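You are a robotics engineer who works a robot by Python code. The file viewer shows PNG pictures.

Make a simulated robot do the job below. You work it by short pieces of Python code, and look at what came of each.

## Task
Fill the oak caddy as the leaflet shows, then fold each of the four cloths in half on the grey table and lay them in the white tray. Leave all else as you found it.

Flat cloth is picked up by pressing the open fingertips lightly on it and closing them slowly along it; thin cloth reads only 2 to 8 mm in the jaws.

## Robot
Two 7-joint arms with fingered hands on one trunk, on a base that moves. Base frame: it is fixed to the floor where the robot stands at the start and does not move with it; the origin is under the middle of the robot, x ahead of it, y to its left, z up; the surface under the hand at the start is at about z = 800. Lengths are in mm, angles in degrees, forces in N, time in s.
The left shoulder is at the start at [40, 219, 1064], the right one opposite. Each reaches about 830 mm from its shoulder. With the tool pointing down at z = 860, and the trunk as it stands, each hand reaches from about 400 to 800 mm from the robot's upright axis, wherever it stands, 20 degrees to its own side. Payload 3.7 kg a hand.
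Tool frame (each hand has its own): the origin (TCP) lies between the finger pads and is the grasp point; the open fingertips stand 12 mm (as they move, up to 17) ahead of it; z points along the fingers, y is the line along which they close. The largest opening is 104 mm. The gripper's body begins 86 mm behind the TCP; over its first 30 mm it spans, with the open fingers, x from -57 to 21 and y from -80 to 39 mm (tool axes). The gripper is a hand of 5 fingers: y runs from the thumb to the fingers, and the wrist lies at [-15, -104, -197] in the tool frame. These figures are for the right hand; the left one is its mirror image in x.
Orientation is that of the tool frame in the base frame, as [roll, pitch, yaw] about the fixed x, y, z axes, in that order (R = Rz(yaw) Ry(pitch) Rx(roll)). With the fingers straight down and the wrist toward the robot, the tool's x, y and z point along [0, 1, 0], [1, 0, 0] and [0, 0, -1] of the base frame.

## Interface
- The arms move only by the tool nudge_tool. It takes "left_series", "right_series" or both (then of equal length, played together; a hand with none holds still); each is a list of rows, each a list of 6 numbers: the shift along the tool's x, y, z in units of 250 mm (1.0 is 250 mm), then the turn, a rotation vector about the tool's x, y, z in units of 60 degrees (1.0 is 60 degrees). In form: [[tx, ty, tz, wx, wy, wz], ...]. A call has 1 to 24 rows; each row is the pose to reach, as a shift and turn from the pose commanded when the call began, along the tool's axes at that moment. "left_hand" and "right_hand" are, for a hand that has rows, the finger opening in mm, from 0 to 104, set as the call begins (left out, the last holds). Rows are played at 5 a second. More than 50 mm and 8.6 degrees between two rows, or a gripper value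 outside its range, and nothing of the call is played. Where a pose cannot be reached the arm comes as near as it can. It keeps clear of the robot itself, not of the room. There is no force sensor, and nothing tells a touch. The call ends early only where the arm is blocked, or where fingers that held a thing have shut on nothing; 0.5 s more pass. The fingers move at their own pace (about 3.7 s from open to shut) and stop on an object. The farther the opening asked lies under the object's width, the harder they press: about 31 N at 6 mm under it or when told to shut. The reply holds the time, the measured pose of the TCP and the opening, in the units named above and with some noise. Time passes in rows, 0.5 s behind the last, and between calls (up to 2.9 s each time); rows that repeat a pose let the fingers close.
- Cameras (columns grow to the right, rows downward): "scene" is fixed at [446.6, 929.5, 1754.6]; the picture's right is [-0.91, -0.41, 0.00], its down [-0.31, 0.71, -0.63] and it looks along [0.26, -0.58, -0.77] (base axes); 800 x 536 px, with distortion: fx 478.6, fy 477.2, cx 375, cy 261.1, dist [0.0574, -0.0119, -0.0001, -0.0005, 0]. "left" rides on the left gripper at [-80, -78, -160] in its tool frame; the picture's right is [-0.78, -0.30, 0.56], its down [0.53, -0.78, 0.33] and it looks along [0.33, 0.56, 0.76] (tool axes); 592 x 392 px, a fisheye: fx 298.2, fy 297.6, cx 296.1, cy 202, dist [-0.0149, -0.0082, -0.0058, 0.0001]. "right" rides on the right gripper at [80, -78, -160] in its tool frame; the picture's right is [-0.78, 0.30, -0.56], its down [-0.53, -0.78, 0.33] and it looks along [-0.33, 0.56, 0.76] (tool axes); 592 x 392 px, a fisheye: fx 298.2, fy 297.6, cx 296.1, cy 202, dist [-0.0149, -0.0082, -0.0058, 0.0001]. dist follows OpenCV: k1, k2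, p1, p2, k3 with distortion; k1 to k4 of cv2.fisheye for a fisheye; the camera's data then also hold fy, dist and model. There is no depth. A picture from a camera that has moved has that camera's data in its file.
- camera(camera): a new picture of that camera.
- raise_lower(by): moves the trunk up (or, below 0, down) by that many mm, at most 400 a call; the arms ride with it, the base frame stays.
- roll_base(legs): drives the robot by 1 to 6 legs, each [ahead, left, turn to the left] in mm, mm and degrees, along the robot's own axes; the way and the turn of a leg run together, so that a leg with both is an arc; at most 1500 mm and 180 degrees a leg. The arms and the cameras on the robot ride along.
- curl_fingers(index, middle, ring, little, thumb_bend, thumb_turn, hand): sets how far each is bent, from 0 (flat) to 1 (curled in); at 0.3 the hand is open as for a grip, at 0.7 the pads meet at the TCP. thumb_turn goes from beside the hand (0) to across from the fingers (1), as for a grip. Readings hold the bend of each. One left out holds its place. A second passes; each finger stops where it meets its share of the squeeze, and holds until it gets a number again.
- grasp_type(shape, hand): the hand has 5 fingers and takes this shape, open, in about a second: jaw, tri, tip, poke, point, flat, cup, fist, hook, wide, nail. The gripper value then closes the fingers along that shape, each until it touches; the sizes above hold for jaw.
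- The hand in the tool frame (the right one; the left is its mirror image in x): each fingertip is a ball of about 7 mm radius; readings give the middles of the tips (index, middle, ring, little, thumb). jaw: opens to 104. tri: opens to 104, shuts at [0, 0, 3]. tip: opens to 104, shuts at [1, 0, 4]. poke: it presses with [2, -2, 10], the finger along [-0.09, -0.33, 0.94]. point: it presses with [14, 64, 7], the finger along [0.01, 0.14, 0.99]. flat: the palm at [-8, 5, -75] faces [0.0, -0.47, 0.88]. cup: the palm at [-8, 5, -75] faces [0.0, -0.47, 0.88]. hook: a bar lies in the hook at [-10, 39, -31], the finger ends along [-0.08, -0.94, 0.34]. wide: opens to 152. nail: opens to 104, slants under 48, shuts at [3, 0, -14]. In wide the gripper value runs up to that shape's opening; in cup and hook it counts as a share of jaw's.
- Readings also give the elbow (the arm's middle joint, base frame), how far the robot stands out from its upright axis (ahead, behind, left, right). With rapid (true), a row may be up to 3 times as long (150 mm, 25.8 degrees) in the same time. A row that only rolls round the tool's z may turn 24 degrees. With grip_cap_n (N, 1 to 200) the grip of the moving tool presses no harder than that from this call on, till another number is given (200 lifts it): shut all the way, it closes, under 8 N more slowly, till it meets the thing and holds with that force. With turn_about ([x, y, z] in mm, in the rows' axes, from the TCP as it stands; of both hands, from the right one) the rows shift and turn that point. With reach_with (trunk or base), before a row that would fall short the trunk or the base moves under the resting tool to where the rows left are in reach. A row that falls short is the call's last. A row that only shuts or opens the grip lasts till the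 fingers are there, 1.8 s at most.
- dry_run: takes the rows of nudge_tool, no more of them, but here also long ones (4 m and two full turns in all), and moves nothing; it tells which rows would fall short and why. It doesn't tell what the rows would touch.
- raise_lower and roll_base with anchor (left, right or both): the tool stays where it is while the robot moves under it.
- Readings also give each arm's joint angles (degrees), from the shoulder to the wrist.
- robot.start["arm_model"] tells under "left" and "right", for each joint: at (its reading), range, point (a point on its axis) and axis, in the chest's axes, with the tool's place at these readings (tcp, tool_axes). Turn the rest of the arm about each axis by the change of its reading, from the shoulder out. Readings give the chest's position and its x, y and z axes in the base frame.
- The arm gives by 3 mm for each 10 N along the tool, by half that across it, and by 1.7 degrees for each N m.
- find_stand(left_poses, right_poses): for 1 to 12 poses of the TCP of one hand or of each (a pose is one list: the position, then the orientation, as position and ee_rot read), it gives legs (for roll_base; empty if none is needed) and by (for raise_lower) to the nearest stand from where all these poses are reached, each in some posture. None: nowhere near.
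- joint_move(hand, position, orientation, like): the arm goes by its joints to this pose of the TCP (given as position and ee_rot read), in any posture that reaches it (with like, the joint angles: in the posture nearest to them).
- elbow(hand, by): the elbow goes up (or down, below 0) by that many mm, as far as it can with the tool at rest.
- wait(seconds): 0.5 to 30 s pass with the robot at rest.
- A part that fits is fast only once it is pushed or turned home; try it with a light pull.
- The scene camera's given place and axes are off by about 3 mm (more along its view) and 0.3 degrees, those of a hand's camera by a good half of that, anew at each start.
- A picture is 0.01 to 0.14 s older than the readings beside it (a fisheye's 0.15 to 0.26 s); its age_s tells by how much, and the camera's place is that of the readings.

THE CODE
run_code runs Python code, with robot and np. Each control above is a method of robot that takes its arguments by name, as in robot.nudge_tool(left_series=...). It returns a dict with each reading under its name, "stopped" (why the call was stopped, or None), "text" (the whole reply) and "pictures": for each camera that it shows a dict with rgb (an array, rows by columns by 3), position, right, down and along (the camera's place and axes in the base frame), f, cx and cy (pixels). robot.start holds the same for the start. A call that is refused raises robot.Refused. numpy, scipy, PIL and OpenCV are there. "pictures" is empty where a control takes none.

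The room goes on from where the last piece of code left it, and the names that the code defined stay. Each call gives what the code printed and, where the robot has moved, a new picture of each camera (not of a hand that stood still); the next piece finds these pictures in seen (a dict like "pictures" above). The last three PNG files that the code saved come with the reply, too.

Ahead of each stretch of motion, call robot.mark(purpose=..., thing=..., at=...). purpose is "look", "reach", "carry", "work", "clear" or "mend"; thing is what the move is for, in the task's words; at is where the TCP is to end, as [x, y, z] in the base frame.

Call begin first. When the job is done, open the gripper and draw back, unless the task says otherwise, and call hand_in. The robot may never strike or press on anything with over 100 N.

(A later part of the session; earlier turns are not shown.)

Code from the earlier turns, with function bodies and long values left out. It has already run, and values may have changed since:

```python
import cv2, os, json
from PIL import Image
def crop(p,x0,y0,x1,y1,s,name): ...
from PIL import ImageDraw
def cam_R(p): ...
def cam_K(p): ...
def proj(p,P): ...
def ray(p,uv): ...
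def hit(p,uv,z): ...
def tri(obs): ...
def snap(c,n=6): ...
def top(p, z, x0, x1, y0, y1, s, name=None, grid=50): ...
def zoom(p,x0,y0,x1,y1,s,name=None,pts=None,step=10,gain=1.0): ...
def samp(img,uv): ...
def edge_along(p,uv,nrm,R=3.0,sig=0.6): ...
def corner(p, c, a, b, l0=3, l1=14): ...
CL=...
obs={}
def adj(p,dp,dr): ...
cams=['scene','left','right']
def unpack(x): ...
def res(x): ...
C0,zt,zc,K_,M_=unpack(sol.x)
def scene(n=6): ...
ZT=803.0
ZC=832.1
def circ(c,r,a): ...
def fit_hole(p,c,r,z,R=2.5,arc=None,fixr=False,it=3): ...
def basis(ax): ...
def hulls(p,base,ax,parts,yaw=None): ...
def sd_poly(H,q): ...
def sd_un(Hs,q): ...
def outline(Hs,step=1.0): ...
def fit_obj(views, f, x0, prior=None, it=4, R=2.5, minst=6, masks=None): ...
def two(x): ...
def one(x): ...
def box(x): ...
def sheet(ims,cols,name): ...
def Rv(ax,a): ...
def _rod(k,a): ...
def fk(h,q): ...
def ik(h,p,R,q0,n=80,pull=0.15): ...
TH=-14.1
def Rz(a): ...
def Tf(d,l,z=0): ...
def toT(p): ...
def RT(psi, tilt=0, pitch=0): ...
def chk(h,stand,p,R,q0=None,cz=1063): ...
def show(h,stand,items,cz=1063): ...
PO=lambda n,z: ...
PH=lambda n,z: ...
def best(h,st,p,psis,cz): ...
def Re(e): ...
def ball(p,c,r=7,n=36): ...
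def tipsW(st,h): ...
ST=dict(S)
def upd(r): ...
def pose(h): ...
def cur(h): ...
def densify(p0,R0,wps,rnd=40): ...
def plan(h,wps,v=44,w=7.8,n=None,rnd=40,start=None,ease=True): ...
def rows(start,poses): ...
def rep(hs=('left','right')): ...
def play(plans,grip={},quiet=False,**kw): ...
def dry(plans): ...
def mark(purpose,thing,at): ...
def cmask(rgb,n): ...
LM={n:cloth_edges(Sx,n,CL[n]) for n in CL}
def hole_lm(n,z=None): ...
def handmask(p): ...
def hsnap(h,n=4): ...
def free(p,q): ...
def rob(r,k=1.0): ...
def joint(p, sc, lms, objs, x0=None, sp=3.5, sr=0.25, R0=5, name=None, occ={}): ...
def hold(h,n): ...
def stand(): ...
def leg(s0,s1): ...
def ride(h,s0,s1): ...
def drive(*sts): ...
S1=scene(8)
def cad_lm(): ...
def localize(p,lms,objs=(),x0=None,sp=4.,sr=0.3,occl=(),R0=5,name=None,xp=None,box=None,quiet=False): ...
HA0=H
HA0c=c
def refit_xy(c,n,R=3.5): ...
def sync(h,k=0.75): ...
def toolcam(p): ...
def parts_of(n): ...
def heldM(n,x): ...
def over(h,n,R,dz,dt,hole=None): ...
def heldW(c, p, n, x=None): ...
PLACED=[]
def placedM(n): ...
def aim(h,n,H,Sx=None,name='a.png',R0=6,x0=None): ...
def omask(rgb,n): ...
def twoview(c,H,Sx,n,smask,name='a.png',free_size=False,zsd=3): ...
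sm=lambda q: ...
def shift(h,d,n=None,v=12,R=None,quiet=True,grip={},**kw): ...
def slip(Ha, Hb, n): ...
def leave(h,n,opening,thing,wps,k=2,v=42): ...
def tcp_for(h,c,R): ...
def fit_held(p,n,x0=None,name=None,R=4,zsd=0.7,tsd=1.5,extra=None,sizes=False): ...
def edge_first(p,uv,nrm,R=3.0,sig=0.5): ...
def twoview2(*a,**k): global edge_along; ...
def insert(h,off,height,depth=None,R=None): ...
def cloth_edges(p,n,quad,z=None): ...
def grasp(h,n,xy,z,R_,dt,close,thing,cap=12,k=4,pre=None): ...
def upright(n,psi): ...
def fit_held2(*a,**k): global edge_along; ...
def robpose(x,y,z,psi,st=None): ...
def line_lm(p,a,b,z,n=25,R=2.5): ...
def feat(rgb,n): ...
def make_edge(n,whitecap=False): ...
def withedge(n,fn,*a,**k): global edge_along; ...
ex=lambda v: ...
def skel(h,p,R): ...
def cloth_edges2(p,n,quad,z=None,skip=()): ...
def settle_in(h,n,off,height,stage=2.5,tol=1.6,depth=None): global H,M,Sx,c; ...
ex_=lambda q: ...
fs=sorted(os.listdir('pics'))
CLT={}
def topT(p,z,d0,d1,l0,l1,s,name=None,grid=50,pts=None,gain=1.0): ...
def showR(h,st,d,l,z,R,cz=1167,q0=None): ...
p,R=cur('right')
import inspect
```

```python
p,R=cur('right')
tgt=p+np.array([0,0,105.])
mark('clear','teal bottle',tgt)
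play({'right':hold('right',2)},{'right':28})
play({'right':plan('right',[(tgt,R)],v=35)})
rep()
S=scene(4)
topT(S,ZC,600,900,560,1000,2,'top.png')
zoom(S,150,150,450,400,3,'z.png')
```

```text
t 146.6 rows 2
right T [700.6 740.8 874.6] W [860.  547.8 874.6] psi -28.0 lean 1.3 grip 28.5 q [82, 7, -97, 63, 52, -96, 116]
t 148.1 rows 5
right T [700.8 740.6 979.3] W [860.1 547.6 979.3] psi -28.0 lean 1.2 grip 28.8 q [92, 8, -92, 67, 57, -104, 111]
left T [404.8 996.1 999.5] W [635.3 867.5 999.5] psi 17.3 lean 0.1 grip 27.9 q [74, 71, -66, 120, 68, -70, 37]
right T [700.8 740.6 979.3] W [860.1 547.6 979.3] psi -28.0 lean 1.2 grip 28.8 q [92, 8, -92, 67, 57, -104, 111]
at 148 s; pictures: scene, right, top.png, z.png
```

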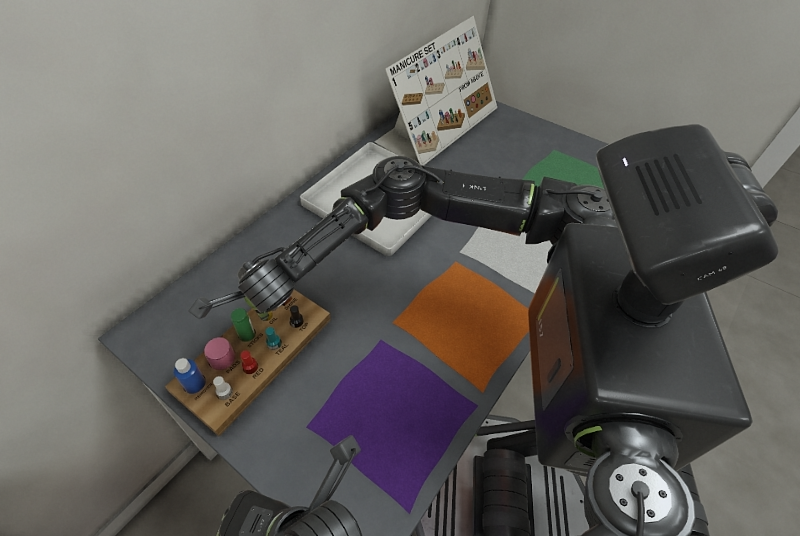

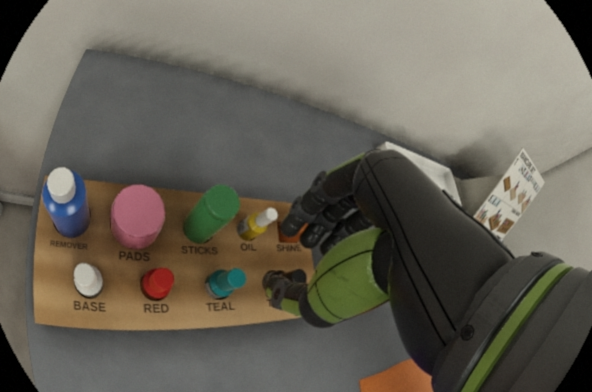

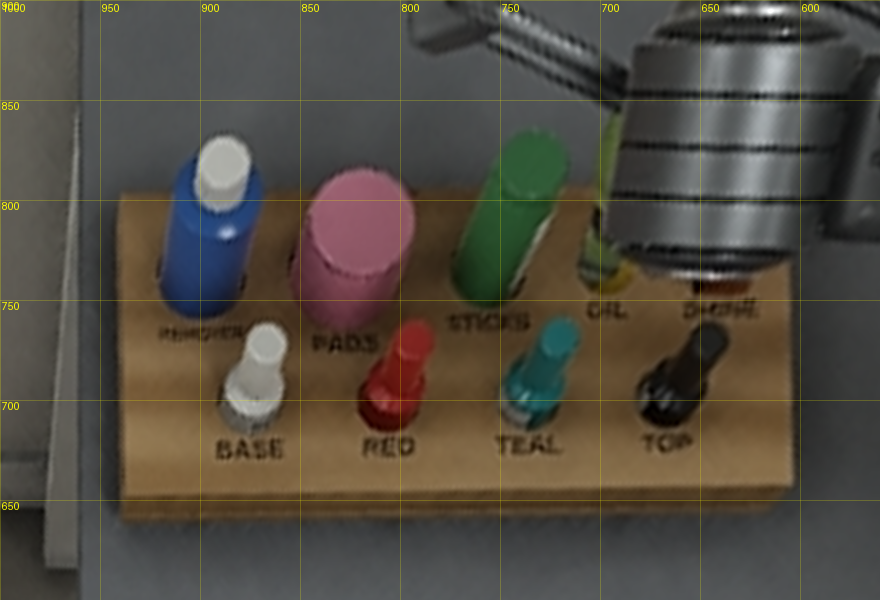

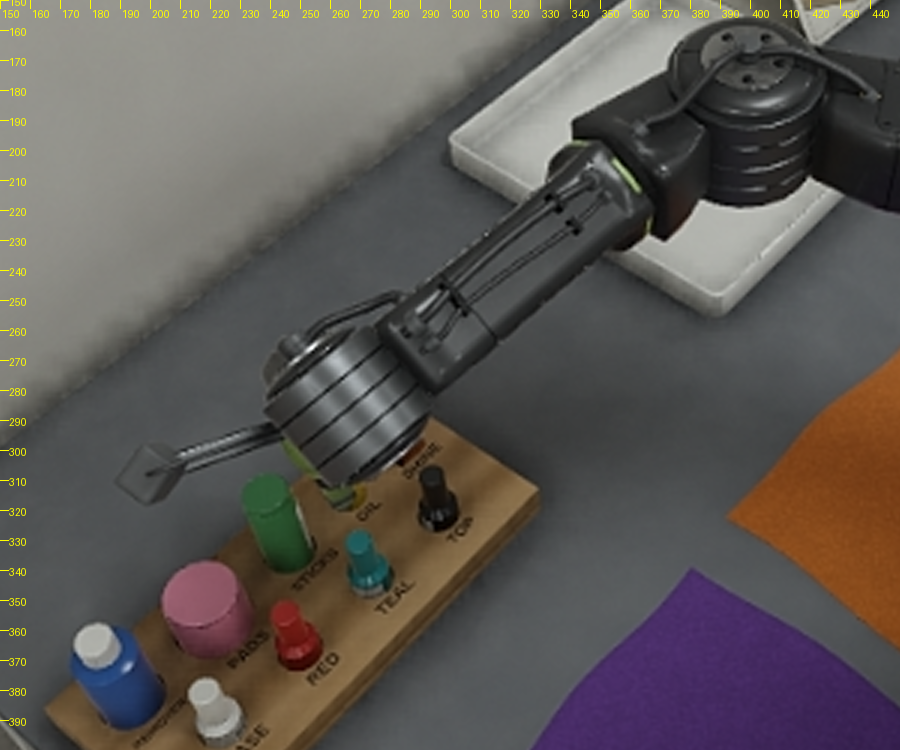

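```python
hsnap('left',1); HL=hsnap('left',3)
from PIL import Image
Image.fromarray(np.clip(HL['rgb'],0,255).astype(np.uint8)).resize((1184,784)).save('hl.png')
print([k for k in ST.keys()])
for h in ('left','right'):
    p,R=pose(h); print(h,np.round((np.array(tipsW(ST,h))-p)@R,1))
st=(-45,697,0)
for h,sg in (('left',1),('right',-1)):
    for (d,z,pi) in ((295,815,0),(295,860,0),(405,905,20),(518,835,0),(518,835,30),(518,845,45),(410,820,0)):
        for a in (90,75):
            print(h,d,z,pi,a,end=' ')
            showR(h,st,d,697+sg*75,z,RT(-sg*a,0,pi))
```

```text
['stopped', 'text', 'clock', 'left_position', 'left_ee_rot', 'left_grip_width', 'left_shape', 'left_bend', 'left_fingertips', 'left_joint angles', 'left_elbow', 'right_position', 'right_ee_rot', 'right_grip_width', 'right_shape', 'right_bend', 'right_fingertips', 'right_joint angles', 'right_elbow', 'trunk travel left (down, up)', 'robot x, y, heading', 'stands out', 'chest position', 'chest axes', 'pictures', 'arm_model', "right joints allow a turn about the tool's z of", "left joints allow a turn about the tool's z of"]
left [[ -5.8  20.9   4.5]
 [ 10.5  21.1   4. ]
 [ 27.1  21.7  -0.2]
 [ 42.2  23.7 -13.4]
 [  0.3 -22.1   3.3]]
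right [[  6.   21.2   3.9]
 [-11.5  20.4   3.1]
 [-27.1  21.5  -0.6]
 [-42.9  23.4 -11.9]
 [  0.1 -21.6   2.4]]
left 295 815 0 90  l (340,75) err 0 0 mg 26 [ 52.  48. -76. 117.  79. -54. -30.] elb [ 222.  440. -134.] wr [ 355.  179. -155.] cam [260. 153. 975.]
left 295 815 0 75  l (340,75) err 0 0 mg 21 [ 51.  50. -77. 122.  64. -51.  -6.] elb [ 211.  449. -133.] wr [ 327.  180. -155.] cam [243. 130. 975.]
left 295 860 0 90  l (340,75) err 0 0 mg 22 [ 57.  49. -74. 121.  82. -58. -26.] elb [ 229.  445. -115.] wr [ 355.  179. -110.] cam [ 260.  153. 1020.]
left 295 860 0 75  l (340,75) err 0 0 mg 17 [ 56.  51. -75. 126.  68. -55.  -4.] elb [ 220.  453. -114.] wr [ 327.  180. -110.] cam [ 243.  130. 1020.]
left 405 905 20 90  l (450,75) err 0 0 mg 37 [ 79.  30. -83.  95.  88. -77. -27.] elb [318. 360. -50.] wr [465. 106. -41.] cam [ 370.   94. 1082.]
left 405 905 20 75  l (450,75) err 0 0 mg 38 [ 79.  31. -82.  97.  84. -76. -10.] elb [315. 366. -52.] wr [457. 109. -41.] cam [ 368.   72. 1082.]
left 518 835 0 90  l (563,75) err 0 0 mg 43 [ 66.  21. -67.  56.  97. -70. -66.] elb [ 318.  314. -116.] wr [ 578.  179. -135.] cam [483. 153. 995.]
left 518 835 0 75  l (563,75) err 0 0 mg 48 [ 64.  26. -68.  67.  90. -61. -45.] elb [ 305.  340. -122.] wr [ 550.  180. -135.] cam [466. 130. 995.]
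left 518 835 30 90  l (563,75) err 0 0 mg 30 [ 76.   8. -84.  50.  82. -80. -50.] elb [346. 244. -75.] wr [ 578.   67. -109.] cam [ 483.   63. 1013.]
left 518 835 30 75  l (563,75) err 0 0 mg 31 [ 76.   9. -83.  49.  80. -79. -35.] elb [346. 246. -75.] wr [ 580.   71. -109.] cam [ 489.   42. 1013.]
left 518 845 45 90  l (563,75) err 0 0 mg 20 [ 78.  -2. -89.  39.  76. -87. -48.] elb [349. 187. -63.] wr [ 578.    9. -109.] cam [ 483.   17. 1013.]
left 518 845 45 75  l (563,75) err 0 0 mg 16 [ 78.  -6. -87.  28.  75. -88. -40.] elb [345. 164. -63.] wr [ 594.   15. -109.] cam [ 501.   -2. 1013.]
left 410 820 0 90  l (455,75) err 0 0 mg 53 [ 58.  37. -72.  90.  91. -61. -47.] elb [ 268.  392. -134.] wr [ 470.  179. -150.] cam [375. 153. 980.]
left 410 820 0 75  l (455,75) err 0 0 mg 45 [ 57.  40. -73.  98.  80. -54. -26.] elb [ 257.  407. -132.] wr [ 442.  180. -150.] cam [358. 130. 980.]
right 295 815 0 90  r (340,-75) err 0 0 mg 26 [ 65.  48. -91. 117.  82. -46. -27.] elb [ 243. -444.  -96.] wr [ 355. -179. -155.] cam [ 260. -153.  975.]
right 295 815 0 75  r (340,-75) err 0 0 mg 21 [ 64.  50. -93. 122.  64. -43.  -0.] elb [ 235. -452.  -95.] wr [ 328. -180. -155.] cam [ 243. -130.  975.]
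right 295 860 0 90  r (340,-75) err 0 0 mg 22 [ 69.  50. -88. 121.  86. -50. -24.] elb [ 244. -449.  -78.] wr [ 355. -179. -110.] cam [ 260. -153. 1020.]
right 295 860 0 75  r (340,-75) err 0 0 mg 17 [ 69.  52. -90. 126.  69. -48.   1.] elb [ 237. -457.  -76.] wr [ 328. -180. -110.] cam [ 243. -130. 1020.]
right 405 905 20 90  r (450,-75) err 0 0 mg 41 [ 83.  30. -89.  95.  92. -73. -27.] elb [ 322. -362.  -31.] wr [ 465. -106.  -41.] cam [ 370.  -94. 1082.]
right 405 905 20 75  r (450,-75) err 0 0 mg 43 [ 84.  31. -89.  97.  87. -71. -10.] elb [ 319. -367.  -30.] wr [ 457. -109.  -41.] cam [ 368.  -72. 1082.]
right 518 835 0 90  r (563,-75) err 0 0 mg 44 [ 69.  22. -74.  56. 103. -67. -66.] elb [ 322. -320. -103.] wr [ 578. -179. -135.] cam [ 483. -153.  995.]
right 518 835 0 75  r (563,-75) err 0 0 mg 49 [ 69.  27. -78.  67.  97. -56. -45.] elb [ 312. -347. -101.] wr [ 550. -180. -135.] cam [ 466. -130.  995.]
right 518 835 30 90  r (563,-75) err 0 0 mg 30 [ 78.   8. -89.  49.  87. -77. -49.] elb [ 349. -245.  -64.] wr [ 578.  -67. -109.] cam [ 483.  -63. 1013.]
right 518 835 30 75  r (563,-75) err 0 0 mg 30 [ 78.   8. -89.  49.  85. -76. -35.] elb [ 349. -246.  -65.] wr [ 580.  -71. -109.] cam [ 489.  -42. 1013.]
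right 518 845 45 90  r (563,-75) err 0 0 mg 19 [ 80.  -3. -94.  38.  80. -85. -48.] elb [ 349. -186.  -56.] wr [ 578.   -9. -109.] cam [ 483.  -17. 1013.]
right 518 845 45 75  r (563,-75) err 0 0 mg 15 [ 79.  -7. -92.  27.  80. -86. -40.] elb [ 346. -163.  -58.] wr [ 594.  -16. -109.] cam [ 501.    2. 1013.]
right 410 820 0 90  r (455,-75) err 0 0 mg 53 [ 66.  38. -83.  90.  97. -55. -47.] elb [ 280. -398. -105.] wr [ 470. -179. -150.] cam [ 375. -153.  980.]
right 410 820 0 75  r (455,-75) err 0 0 mg 46 [ 68.  41. -88.  97.  86. -45. -24.] elb [ 273. -413.  -94.] wr [ 442. -180. -150.] cam [ 358. -130.  980.]
at 148 s; pictures: hl.png
```

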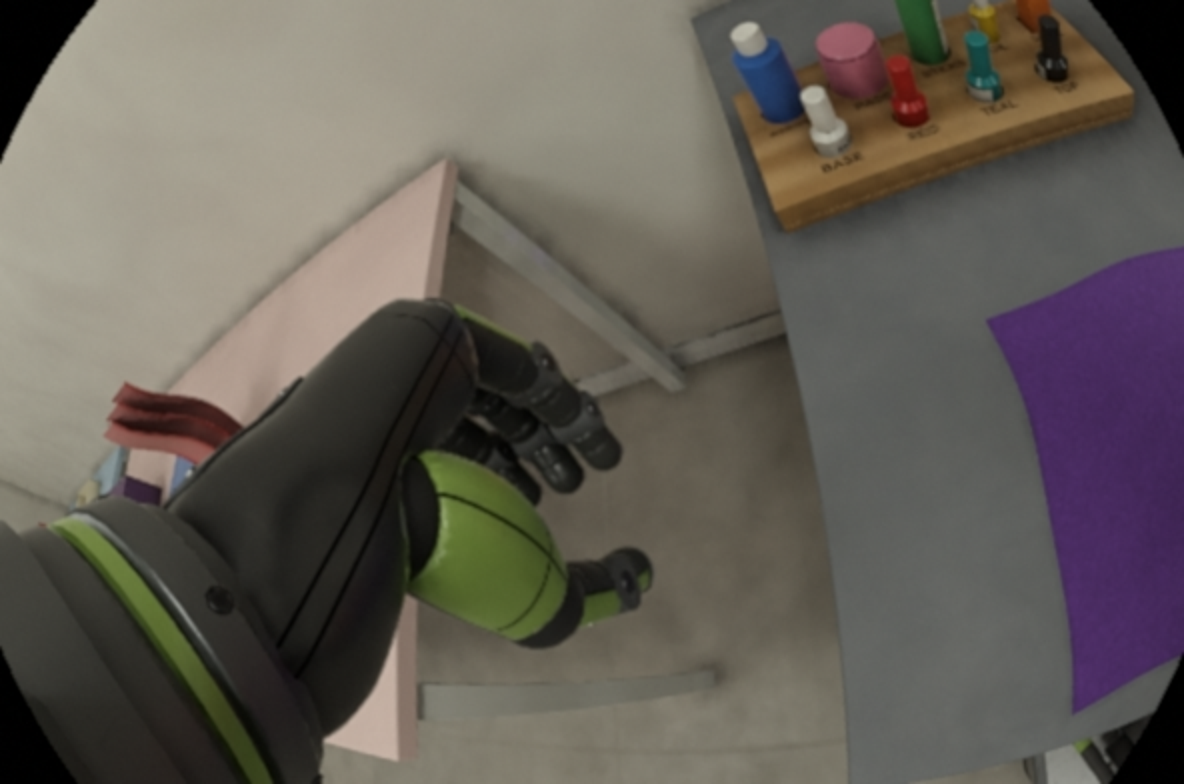

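```python
for uv in ((340,192),(357,340)):
    print('leg foot',np.round(toT(hit(HL,uv,0))))
for z in (650,700,750,800,850):
    print(z,[np.round(toT(hit(HL,uv,z)))[:2] for uv in ((222,80),(200,377))], [np.round(toT(hit(HL,uv,z+60)))[:2] for uv in ((63,193),(115,215))])
print(ST['stands out'], toT(np.array(ST['left_elbow'])), stand())
S=scene(4)
topT(S,ZT,230,600,520,880,2.5,'top.png',gain=1.8)
```

```text
leg foot [ 993. 1385.    0.]
leg foot [ 315. 1378.    0.]
650 [array([1297., 1542.]), array([ 238., 1547.])] [array([1639., 4133.]), array([ 848., 2149.])]
700 [array([1204., 1479.]), array([ 249., 1483.])] [array([1496., 3772.]), array([ 793., 2010.])]
750 [array([1112., 1415.]), array([ 260., 1420.])] [array([1353., 3412.]), array([ 738., 1871.])]
800 [array([1019., 1352.]), array([ 272., 1356.])] [array([1210., 3052.]), array([ 683., 1731.])]
850 [array([ 926., 1289.]), array([ 283., 1292.])] [array([1067., 2692.]), array([ 628., 1592.])]
[640.0, 340.0, 590.0, 310.0] [  18.4 1047.1 1144.8] [130.5 523.   29. ]
at 148 s; pictures: top.png
```

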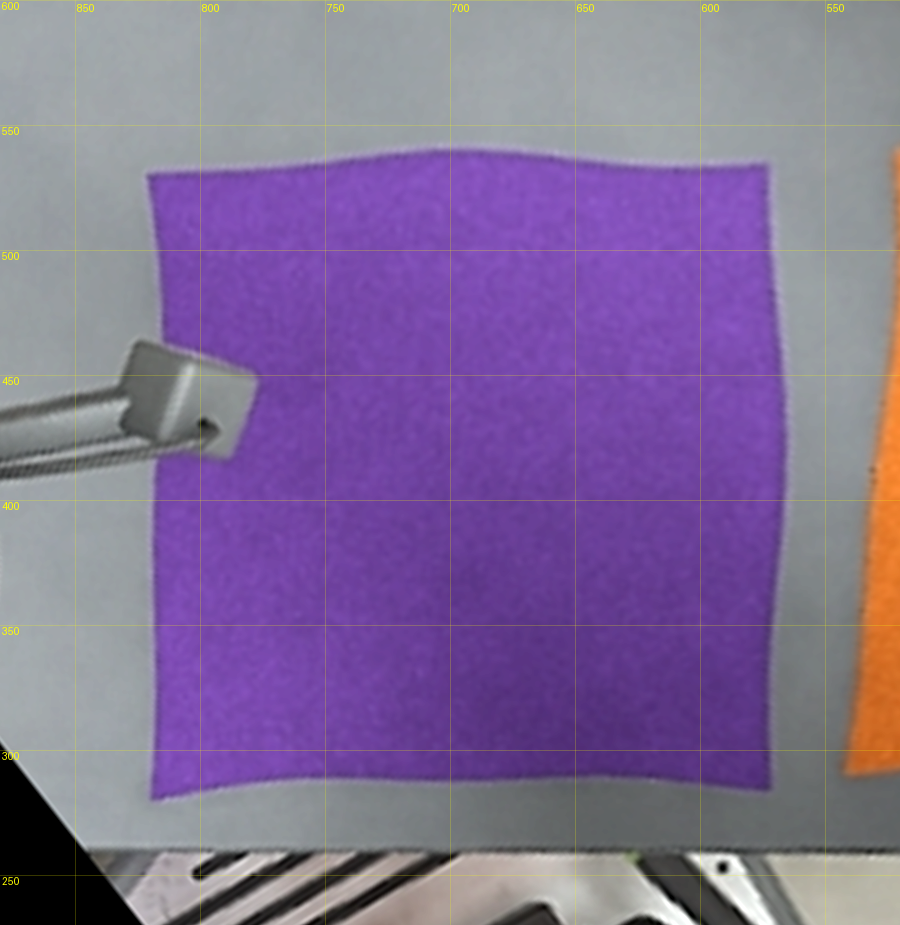

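```python
st=(-45,696,0)
print(ride('right',stand(),st)[0] if True else '')
mark('reach','purple cloth',Tf(297,603,850))
drive(st)
rep(); print(stand())
S=scene(4)
topT(S,ZT,230,600,220,880,1.6,'top.png',gain=1.8)
```

```text
691.0220665942314
t 150.5 stopped None stand [-48.5 694.3   0.7] chest [126.9, 687.1, 1170.3]
left T [418.9 980.6 999.4] W [645.2 849.  999.4] psi -11.3 lean 0.2 grip 27.9 q [74, 71, -66, 120, 68, -70, 37]
right T [556.7 615.6 980. ] W [689.9 461.4 980. ] psi -56.5 lean 1.3 grip 28.8 q [92, 8, -92, 67, 57, -104, 111]
left T [418.9 980.6 999.4] W [645.2 849.  999.4] psi -11.3 lean 0.2 grip 27.9 q [74, 71, -66, 120, 68, -70, 37]
right T [556.7 615.6 980. ] W [689.9 461.4 980. ] psi -56.5 lean 1.3 grip 28.8 q [92, 8, -92, 67, 57, -104, 111]
[-48.5 694.3   0.7]
at 150 s; pictures: scene, right, left, top.png
```

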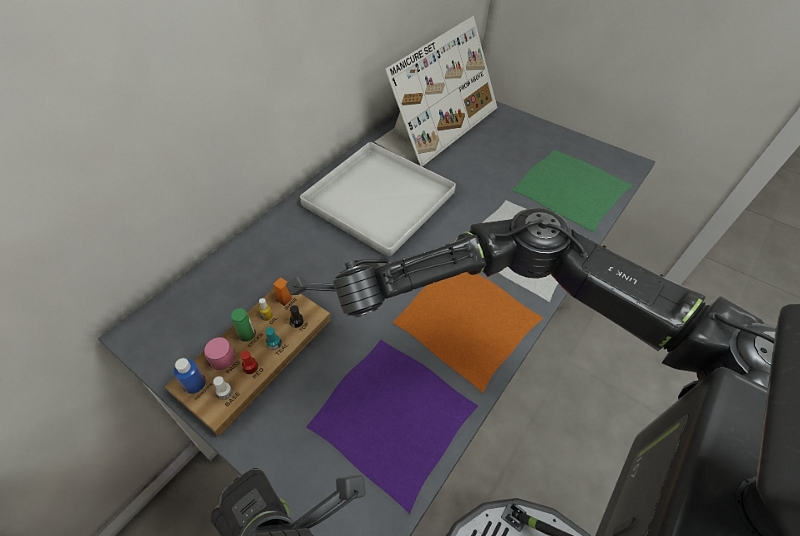

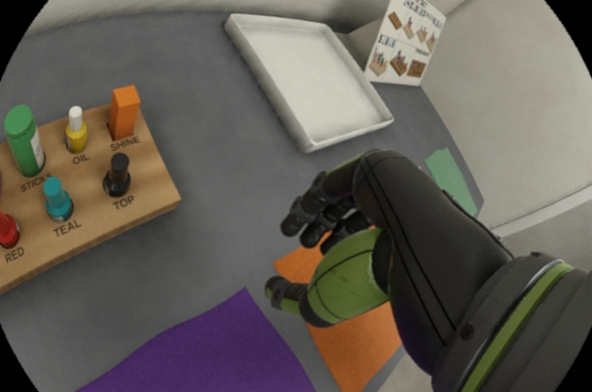

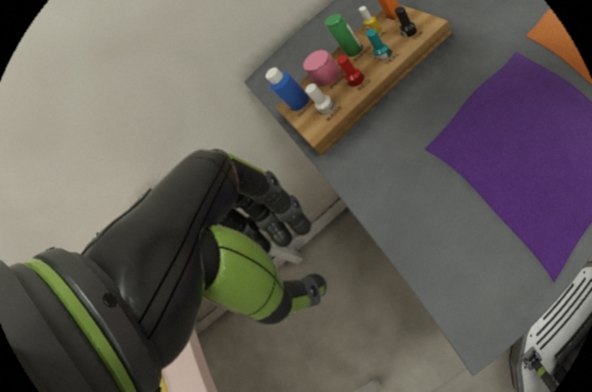

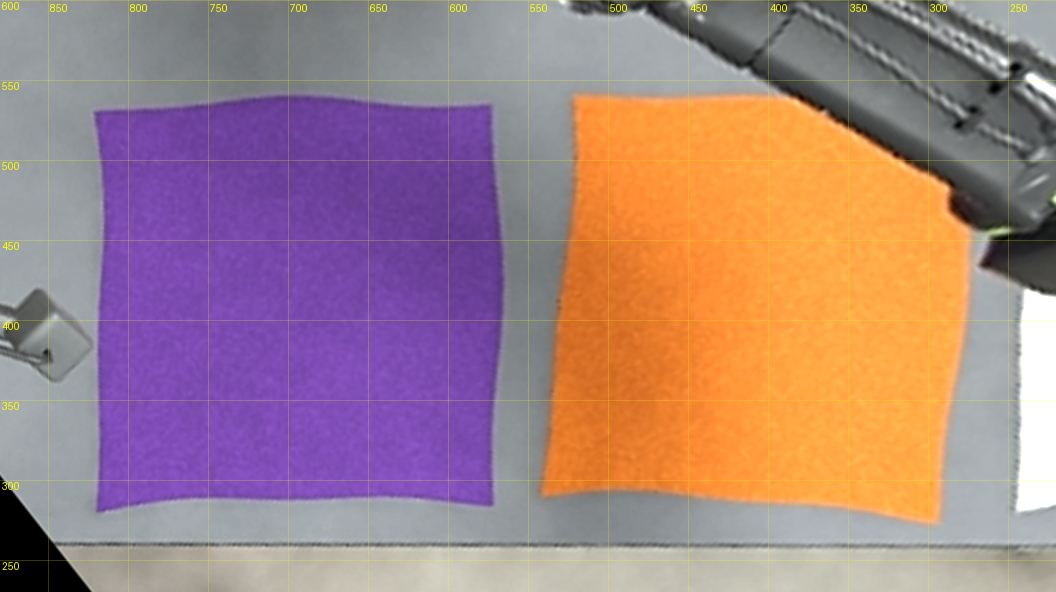

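```python
SG={'left':1,'right':-1}
def cornerposes(q,op=40,al=78,su=12,sv=10):
    q=np.array(q,float)  # far-left, far-right, near-right, near-left (d,l)
    u=(q[0]+q[1]-q[2]-q[3]); u/=np.linalg.norm(u)
    w=(q[0]+q[3]-q[1]-q[2]); w/=np.linalg.norm(w)
    rot=(np.degrees(np.arctan2(u[1],u[0]))+np.degrees(np.arctan2(-w[0],w[1])))/2
    u=np.array([np.cos(np.radians(rot)),np.sin(np.radians(rot))]); w=np.array([-u[1],u[0]])
    out={}
    for h,c in (('left',q[3]),('right',q[2])):
        sg=SG[h]; psi=rot-sg*al
        th=c+su*u-sg*sv*w
        y=np.array([np.cos(np.radians(psi)),np.sin(np.radians(psi))])
        out[h]=dict(th=th,tcp=th+y*(op/2+7.5),psi=psi,y=y)
    return out,u,w,rot
G,u,w,rot=cornerposes(CLT['purple']); print(G,rot)
OFF={'left':np.array([0,-1,7.]),'right':np.array([-1,2,-1.])}
def told(h,d,l,z): return Tf(d-OFF[h][0],l-OFF[h][1],z-OFF[h][2])
P={}
for h in G:
    P[h]=plan(h,[(told(h,*G[h]['tcp'],850),RT(G[h]['psi']))])
n=max(len(v) for v in P.values())
P={h:plan(h,[(told(h,*G[h]['tcp'],850),RT(G[h]['psi']))],n=n) for h in G}
print(n); dry(P)
```

```text
{'left': {'th': array([291.5, 810.1]), 'tcp': array([297.5, 783.3]), 'psi': np.float64(-77.42629244464919), 'y': array([ 0.2, -1. ])}, 'right': {'th': array([294.8, 582. ]), 'tcp': array([300.2, 608.9]), 'psi': np.float64(78.57370755535081), 'y': array([0.2, 1. ])}} 0.5737075553508129
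19
every row is in reach
left fingertips at the last pose, as now bent (base frame): [[472.0, 667.0, 839.0], [489.0, 666.0, 839.0], [506.0, 665.0, 843.0], [520.0, 664.0, 856.0], [480.0, 710.0, 840.0]]
right fingertips at the last pose, as now bent (base frame): [[444.0, 537.0, 846.0], [459.0, 530.0, 847.0], [474.0, 522.0, 850.0], [488.0, 518.0, 863.0], [431.0, 496.0, 847.0]]
at 150 s; pictures: scene
```

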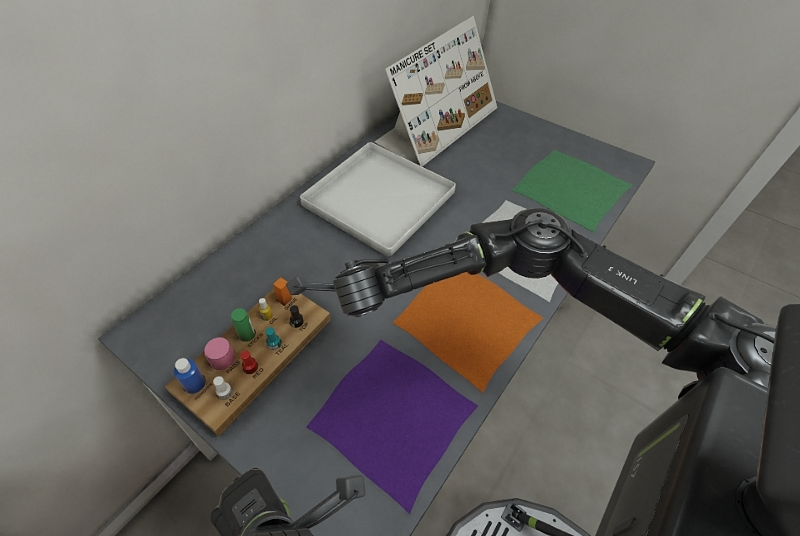

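```python
mark('reach','purple cloth',P['right'][-1][0])
play(P,{'left':40,'right':40})
HS={}
for h in G:
    hsnap(h,1); HS[h]=hsnap(h,4)
    p,R=pose(h); print(h,np.round((np.array(tipsW(ST,h))-p)@R,1))
    pts=[Tf(*c,ZT+1) for c in CLT['purple']]
    print(np.round([proj(HS[h],x) for x in pts],1))
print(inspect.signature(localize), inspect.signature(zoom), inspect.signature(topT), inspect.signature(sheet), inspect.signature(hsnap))
```

```text
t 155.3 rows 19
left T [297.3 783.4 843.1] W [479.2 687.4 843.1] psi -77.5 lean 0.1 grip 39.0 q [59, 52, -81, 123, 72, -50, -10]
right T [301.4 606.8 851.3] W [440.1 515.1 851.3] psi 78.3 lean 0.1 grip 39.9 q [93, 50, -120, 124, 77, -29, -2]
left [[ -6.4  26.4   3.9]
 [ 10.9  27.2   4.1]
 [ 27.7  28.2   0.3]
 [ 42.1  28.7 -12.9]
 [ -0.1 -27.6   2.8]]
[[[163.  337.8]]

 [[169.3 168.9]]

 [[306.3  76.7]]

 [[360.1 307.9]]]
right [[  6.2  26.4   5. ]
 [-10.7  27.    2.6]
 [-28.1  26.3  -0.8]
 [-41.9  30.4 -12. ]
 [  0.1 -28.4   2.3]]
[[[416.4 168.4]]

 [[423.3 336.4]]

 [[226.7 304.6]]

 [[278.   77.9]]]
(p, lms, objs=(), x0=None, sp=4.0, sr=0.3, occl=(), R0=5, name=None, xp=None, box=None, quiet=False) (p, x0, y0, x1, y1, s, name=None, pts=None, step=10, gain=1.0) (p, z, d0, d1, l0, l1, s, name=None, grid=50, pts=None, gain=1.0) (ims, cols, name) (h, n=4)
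at 155 s; pictures: scene, right, left
```

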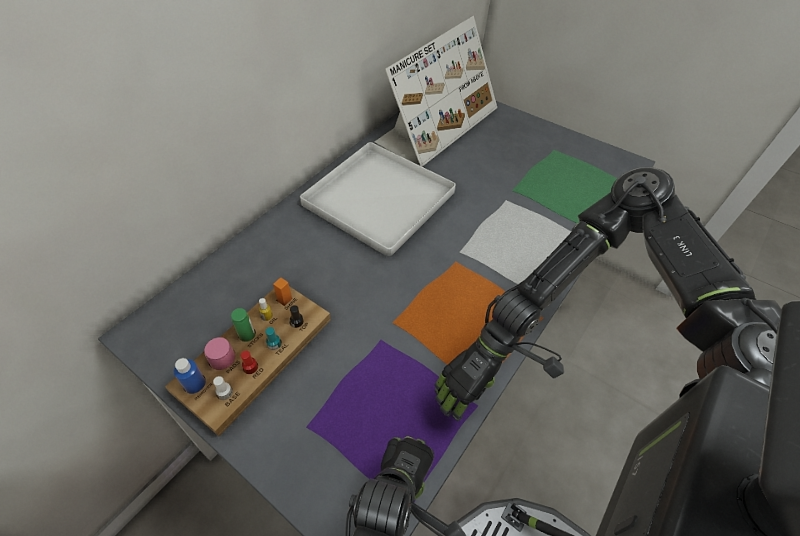

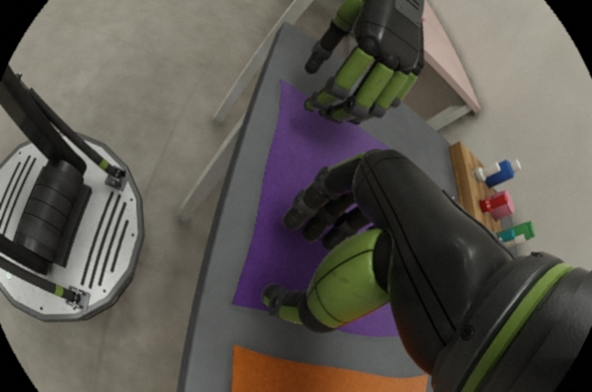

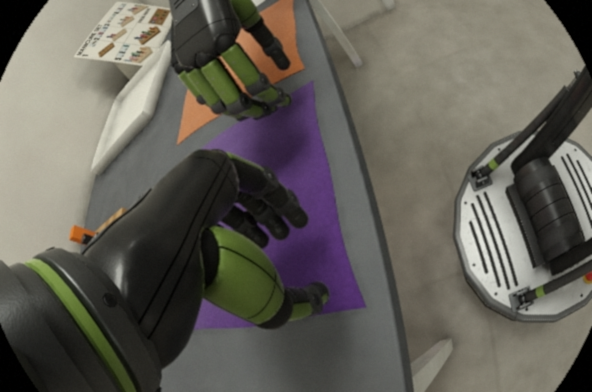

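```python
print(type(LM['purple']), len(LM['purple']))
res={}
for h in G:
    try:
        res[h]=localize(HS[h],['purple','orange'],name=f'loc_{h}.png')
    except Exception as e:
        print('err',e)
        res[h]=localize(HS[h],[LM['purple'],LM['orange']],name=f'loc_{h}.png')
    print(h,res[h][1],res[h][2])
```

```text
<class 'tuple'> 2
loc [2.24, 0.42, 5.94, -0.22, 0.01, 0.34] n 346 med 0.19 px tcp true-told [2.7 0.3 6.2]
left [ 2.2  0.4  5.9 -0.2  0.   0.3] [2.7 0.3 6.2]
loc [-2.83, -0.91, -0.99, 0.04, 0.08, -0.17] n 243 med 0.15 px tcp true-told [-3.  -1.1 -1.1]
right [-2.8 -0.9 -1.   0.   0.1 -0.2] [-3.  -1.1 -1.1]
at 155 s; pictures: loc_left.png, loc_right.png
```

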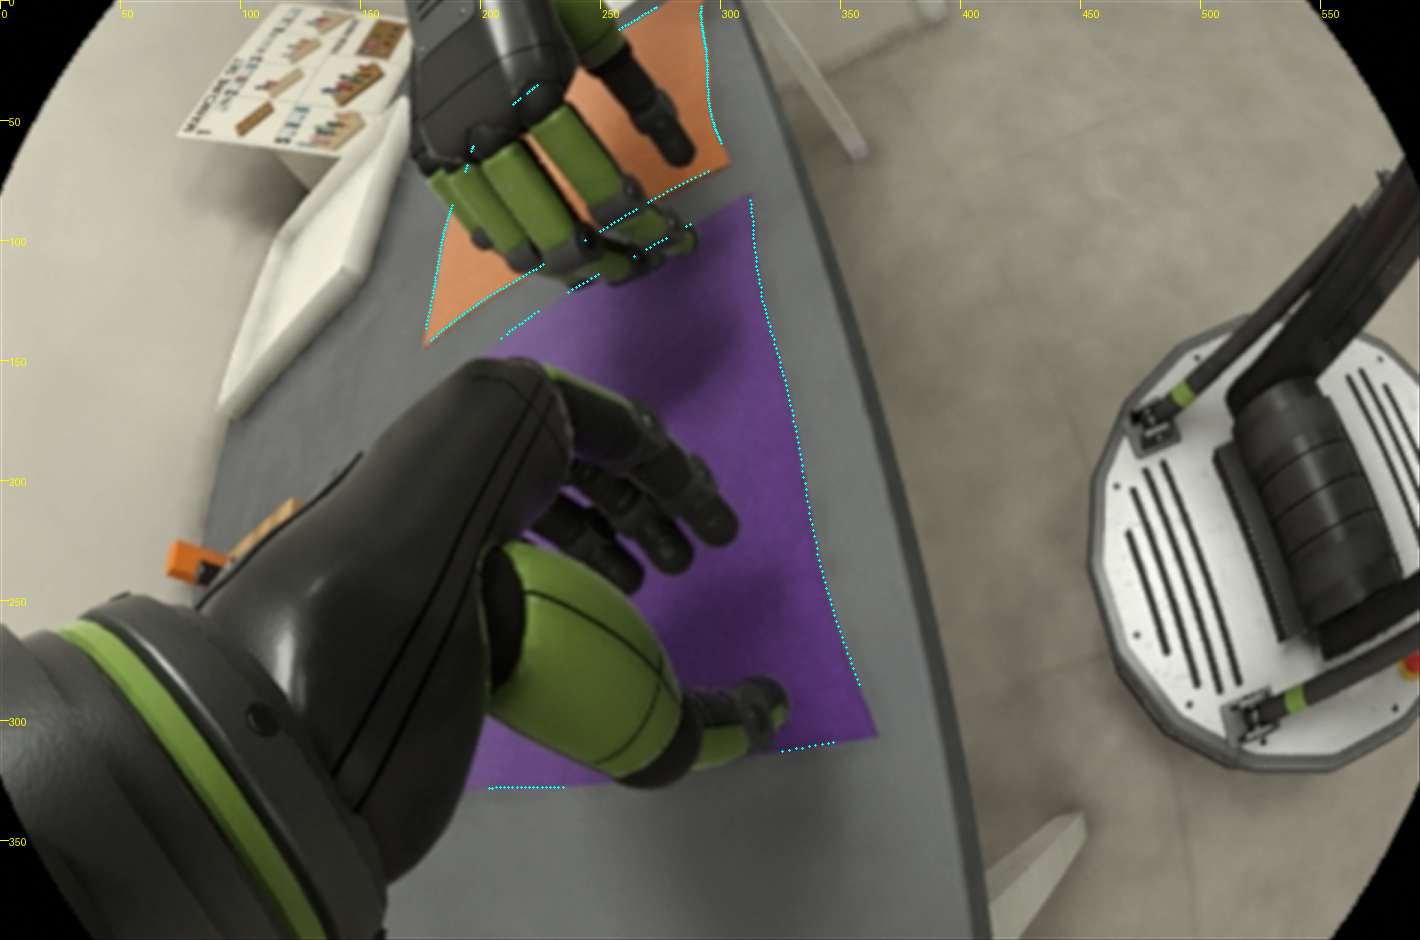

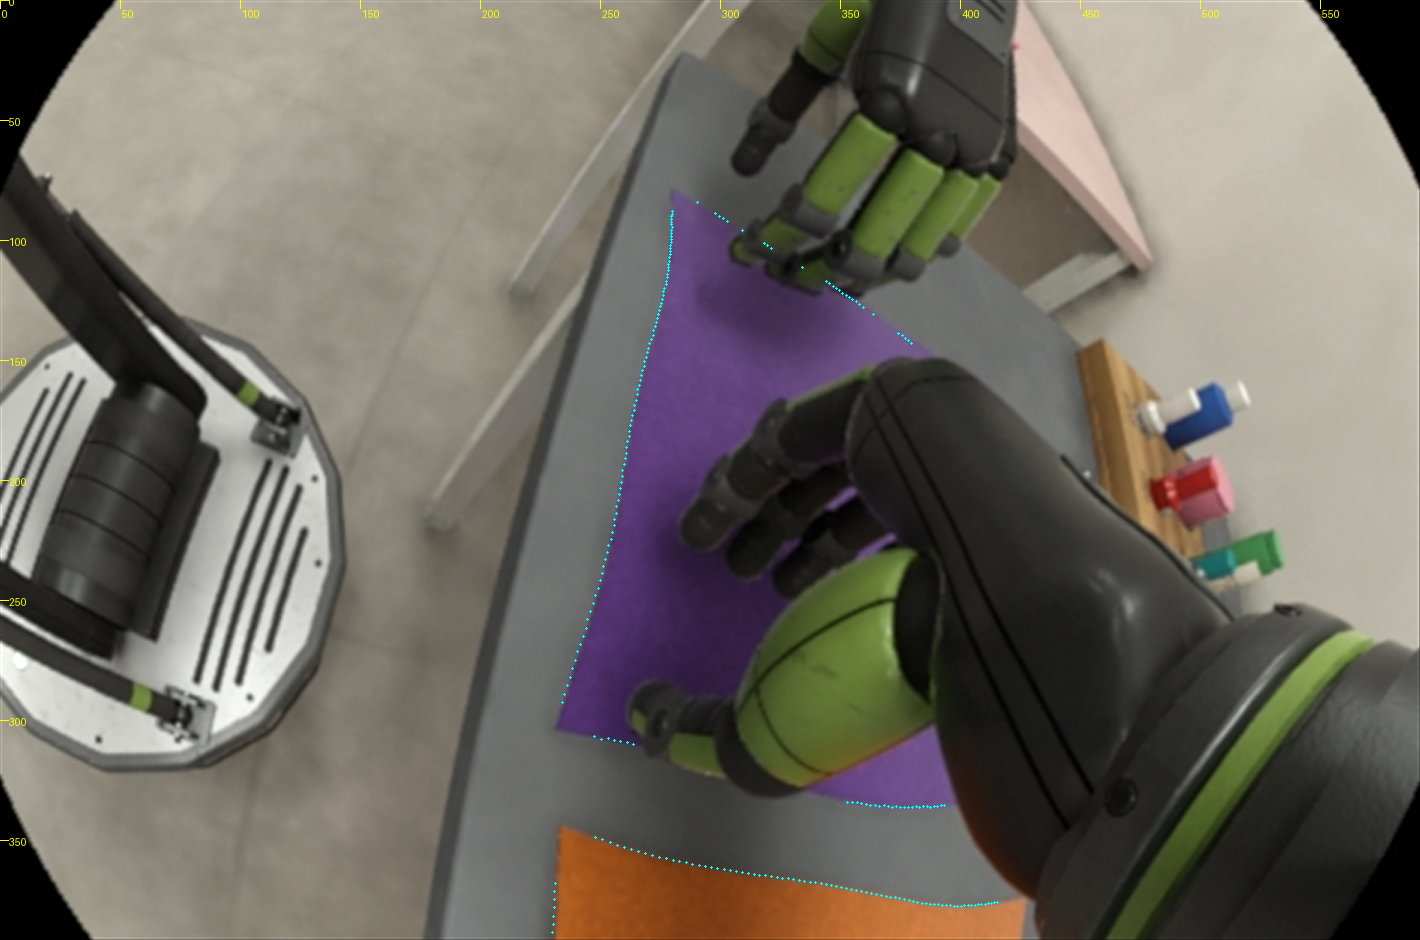

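```python
def dT(v): return toT(np.array(v,float))-toT(np.zeros(3))
for h in G: OFF[h]=dT(res[h][2])
print(OFF)
def RG(h,psi,pitch=0,t=2.0):
    # small tilt so that the thumb is level with the fingers
    c=[RT(psi,s*t,pitch) for s in (1,-1)]
    return max(c,key=lambda R:R[2,1])
ZP=813.0
P={}
for h in G:
    R=RG(h,G[h]['psi']); print(np.round(R[2],3))
    P[h]=[(told(h,*G[h]['tcp'],z),R) for z in (838,826,818,814.5,ZP)]
mark('reach','purple cloth',P['right'][-1][0])
play(P)
for h in G:
    print(h,'lag',np.round(pose(h)[0]-cur(h)[0],1),np.round((np.array(tipsW(ST,h))-pose(h)[0])@pose(h)[1],1)[:,2])
for h in G: hsnap(h,1); HS[h]=hsnap(h,3)
sheet([zoom(HS['left'],220,150,400,350,4,gain=1.6),zoom(HS['right'],190,150,370,350,4,gain=1.6)],2,'z.png')
```

```text
{'left': array([2.6, 0.9, 6.2]), 'right': array([-2.6, -1.8, -1.1])}
[ 0.  0. -1.]
[ 0.  0. -1.]
t 156.8 rows 5
left T [294.5 781.5 808. ] W [476.  686.2 808. ] psi -77.6 lean 1.8 grip 39.6 q [54, 51, -83, 121, 64, -47, -10]
right T [302.6 610.8 814.4] W [442.3 518.7 814.4] psi 78.4 lean 2.0 grip 40.2 q [88, 48, -121, 119, 77, -26, -5]
left lag [-0.6 -0.8  1.2] [  3.9   4.1   0.3 -12.9   2.8]
right lag [-0.2  0.2  0.3] [  5.    3.8  -0.8 -12.    2.3]
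at 157 s; pictures: scene, right, left, z.png
```

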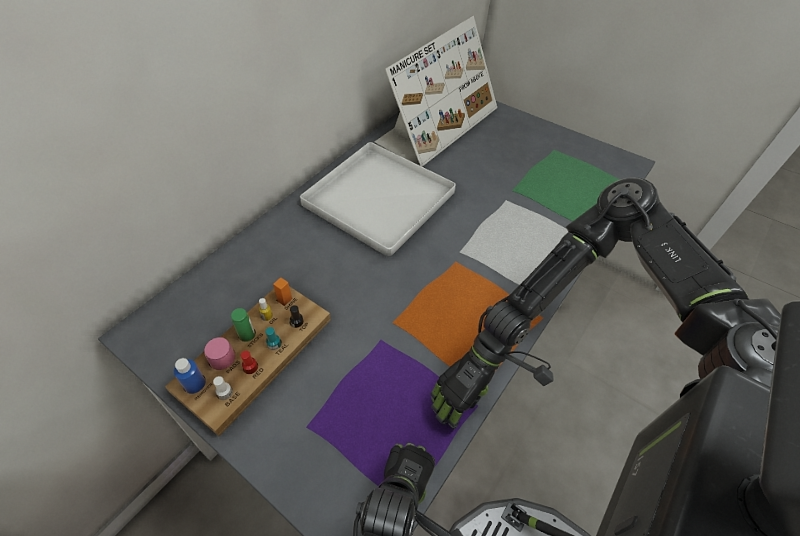

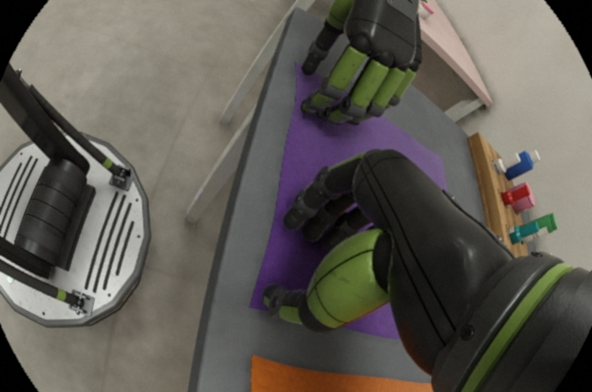

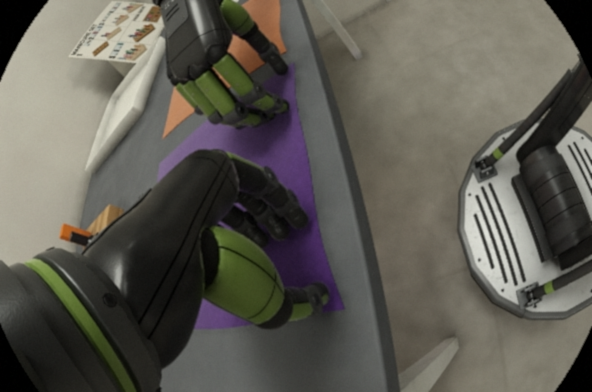

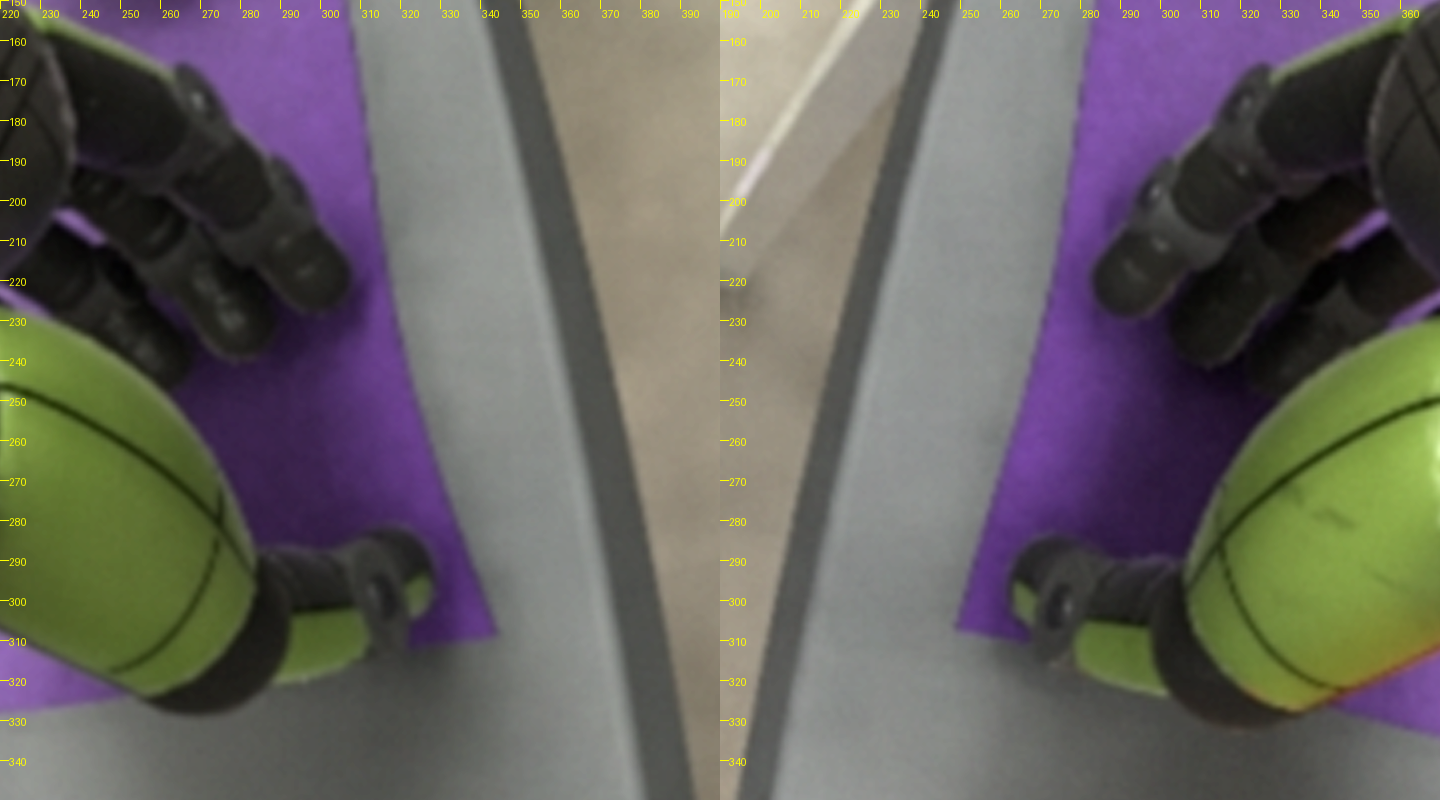

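```python
P={}
for h,dz in (('left',0.8),('right',2.0)):
    p,R=cur(h); P[h]=[(p-np.array([0,0,dz]),R)]
mark('work','purple cloth',P['right'][-1][0])
play(P,quiet=True)
lag={h:pose(h)[0][2]-cur(h)[0][2] for h in G}; print(lag)
if min(lag.values())>0.9:
    P={}
    for h in G:
        p,R=cur(h); y=R[:,1].copy(); y[2]=0; y/=np.linalg.norm(y)
        P[h]=[(p+y*min(18,2.8*(i+1)),R) for i in range(9)]
    play(P,{'left':0,'right':0},grip_cap_n=200)
    for h in G:
        print(h,'lag',np.round(pose(h)[0]-cur(h)[0],1),np.round((np.array(tipsW(ST,h))-pose(h)[0])@pose(h)[1],1))
    for h in G: hsnap(h,1); HS[h]=hsnap(h,3)
    sheet([zoom(HS['left'],220,150,400,350,4,gain=1.6),zoom(HS['right'],190,150,370,350,4,gain=1.6)],2,'z.png')
```

```text
{'left': np.float64(1.8409181003296453), 'right': np.float64(2.377559243448559)}
t 159.8 rows 9
left T [299.7 764.1 807.7] W [476.8 668.1 807.7] psi -77.6 lean 1.9 grip 0.0 q [55, 48, -83, 120, 63, -48, -8]
right T [307.6 628.7 812.9] W [451.5 534.8 812.9] psi 78.4 lean 2.0 grip 3.9 q [86, 44, -119, 117, 74, -26, -1]
left lag [ 0.7 -0.9  1.7] [[ -5.7   0.8   4.3]
 [ 10.6   0.1   2.3]
 [ 27.9   0.    0.1]
 [ 41.5   2.  -12.2]
 [  1.3  -1.3   1.2]]
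right lag [1.3 0.  0.8] [[  4.5  -0.1   2.9]
 [ -9.5  -0.6   1.6]
 [-28.1   0.1   0.1]
 [-42.7   1.9 -11.5]
 [ -1.2  -5.5  -0.7]]
at 160 s; pictures: scene, right, left, z.png
```

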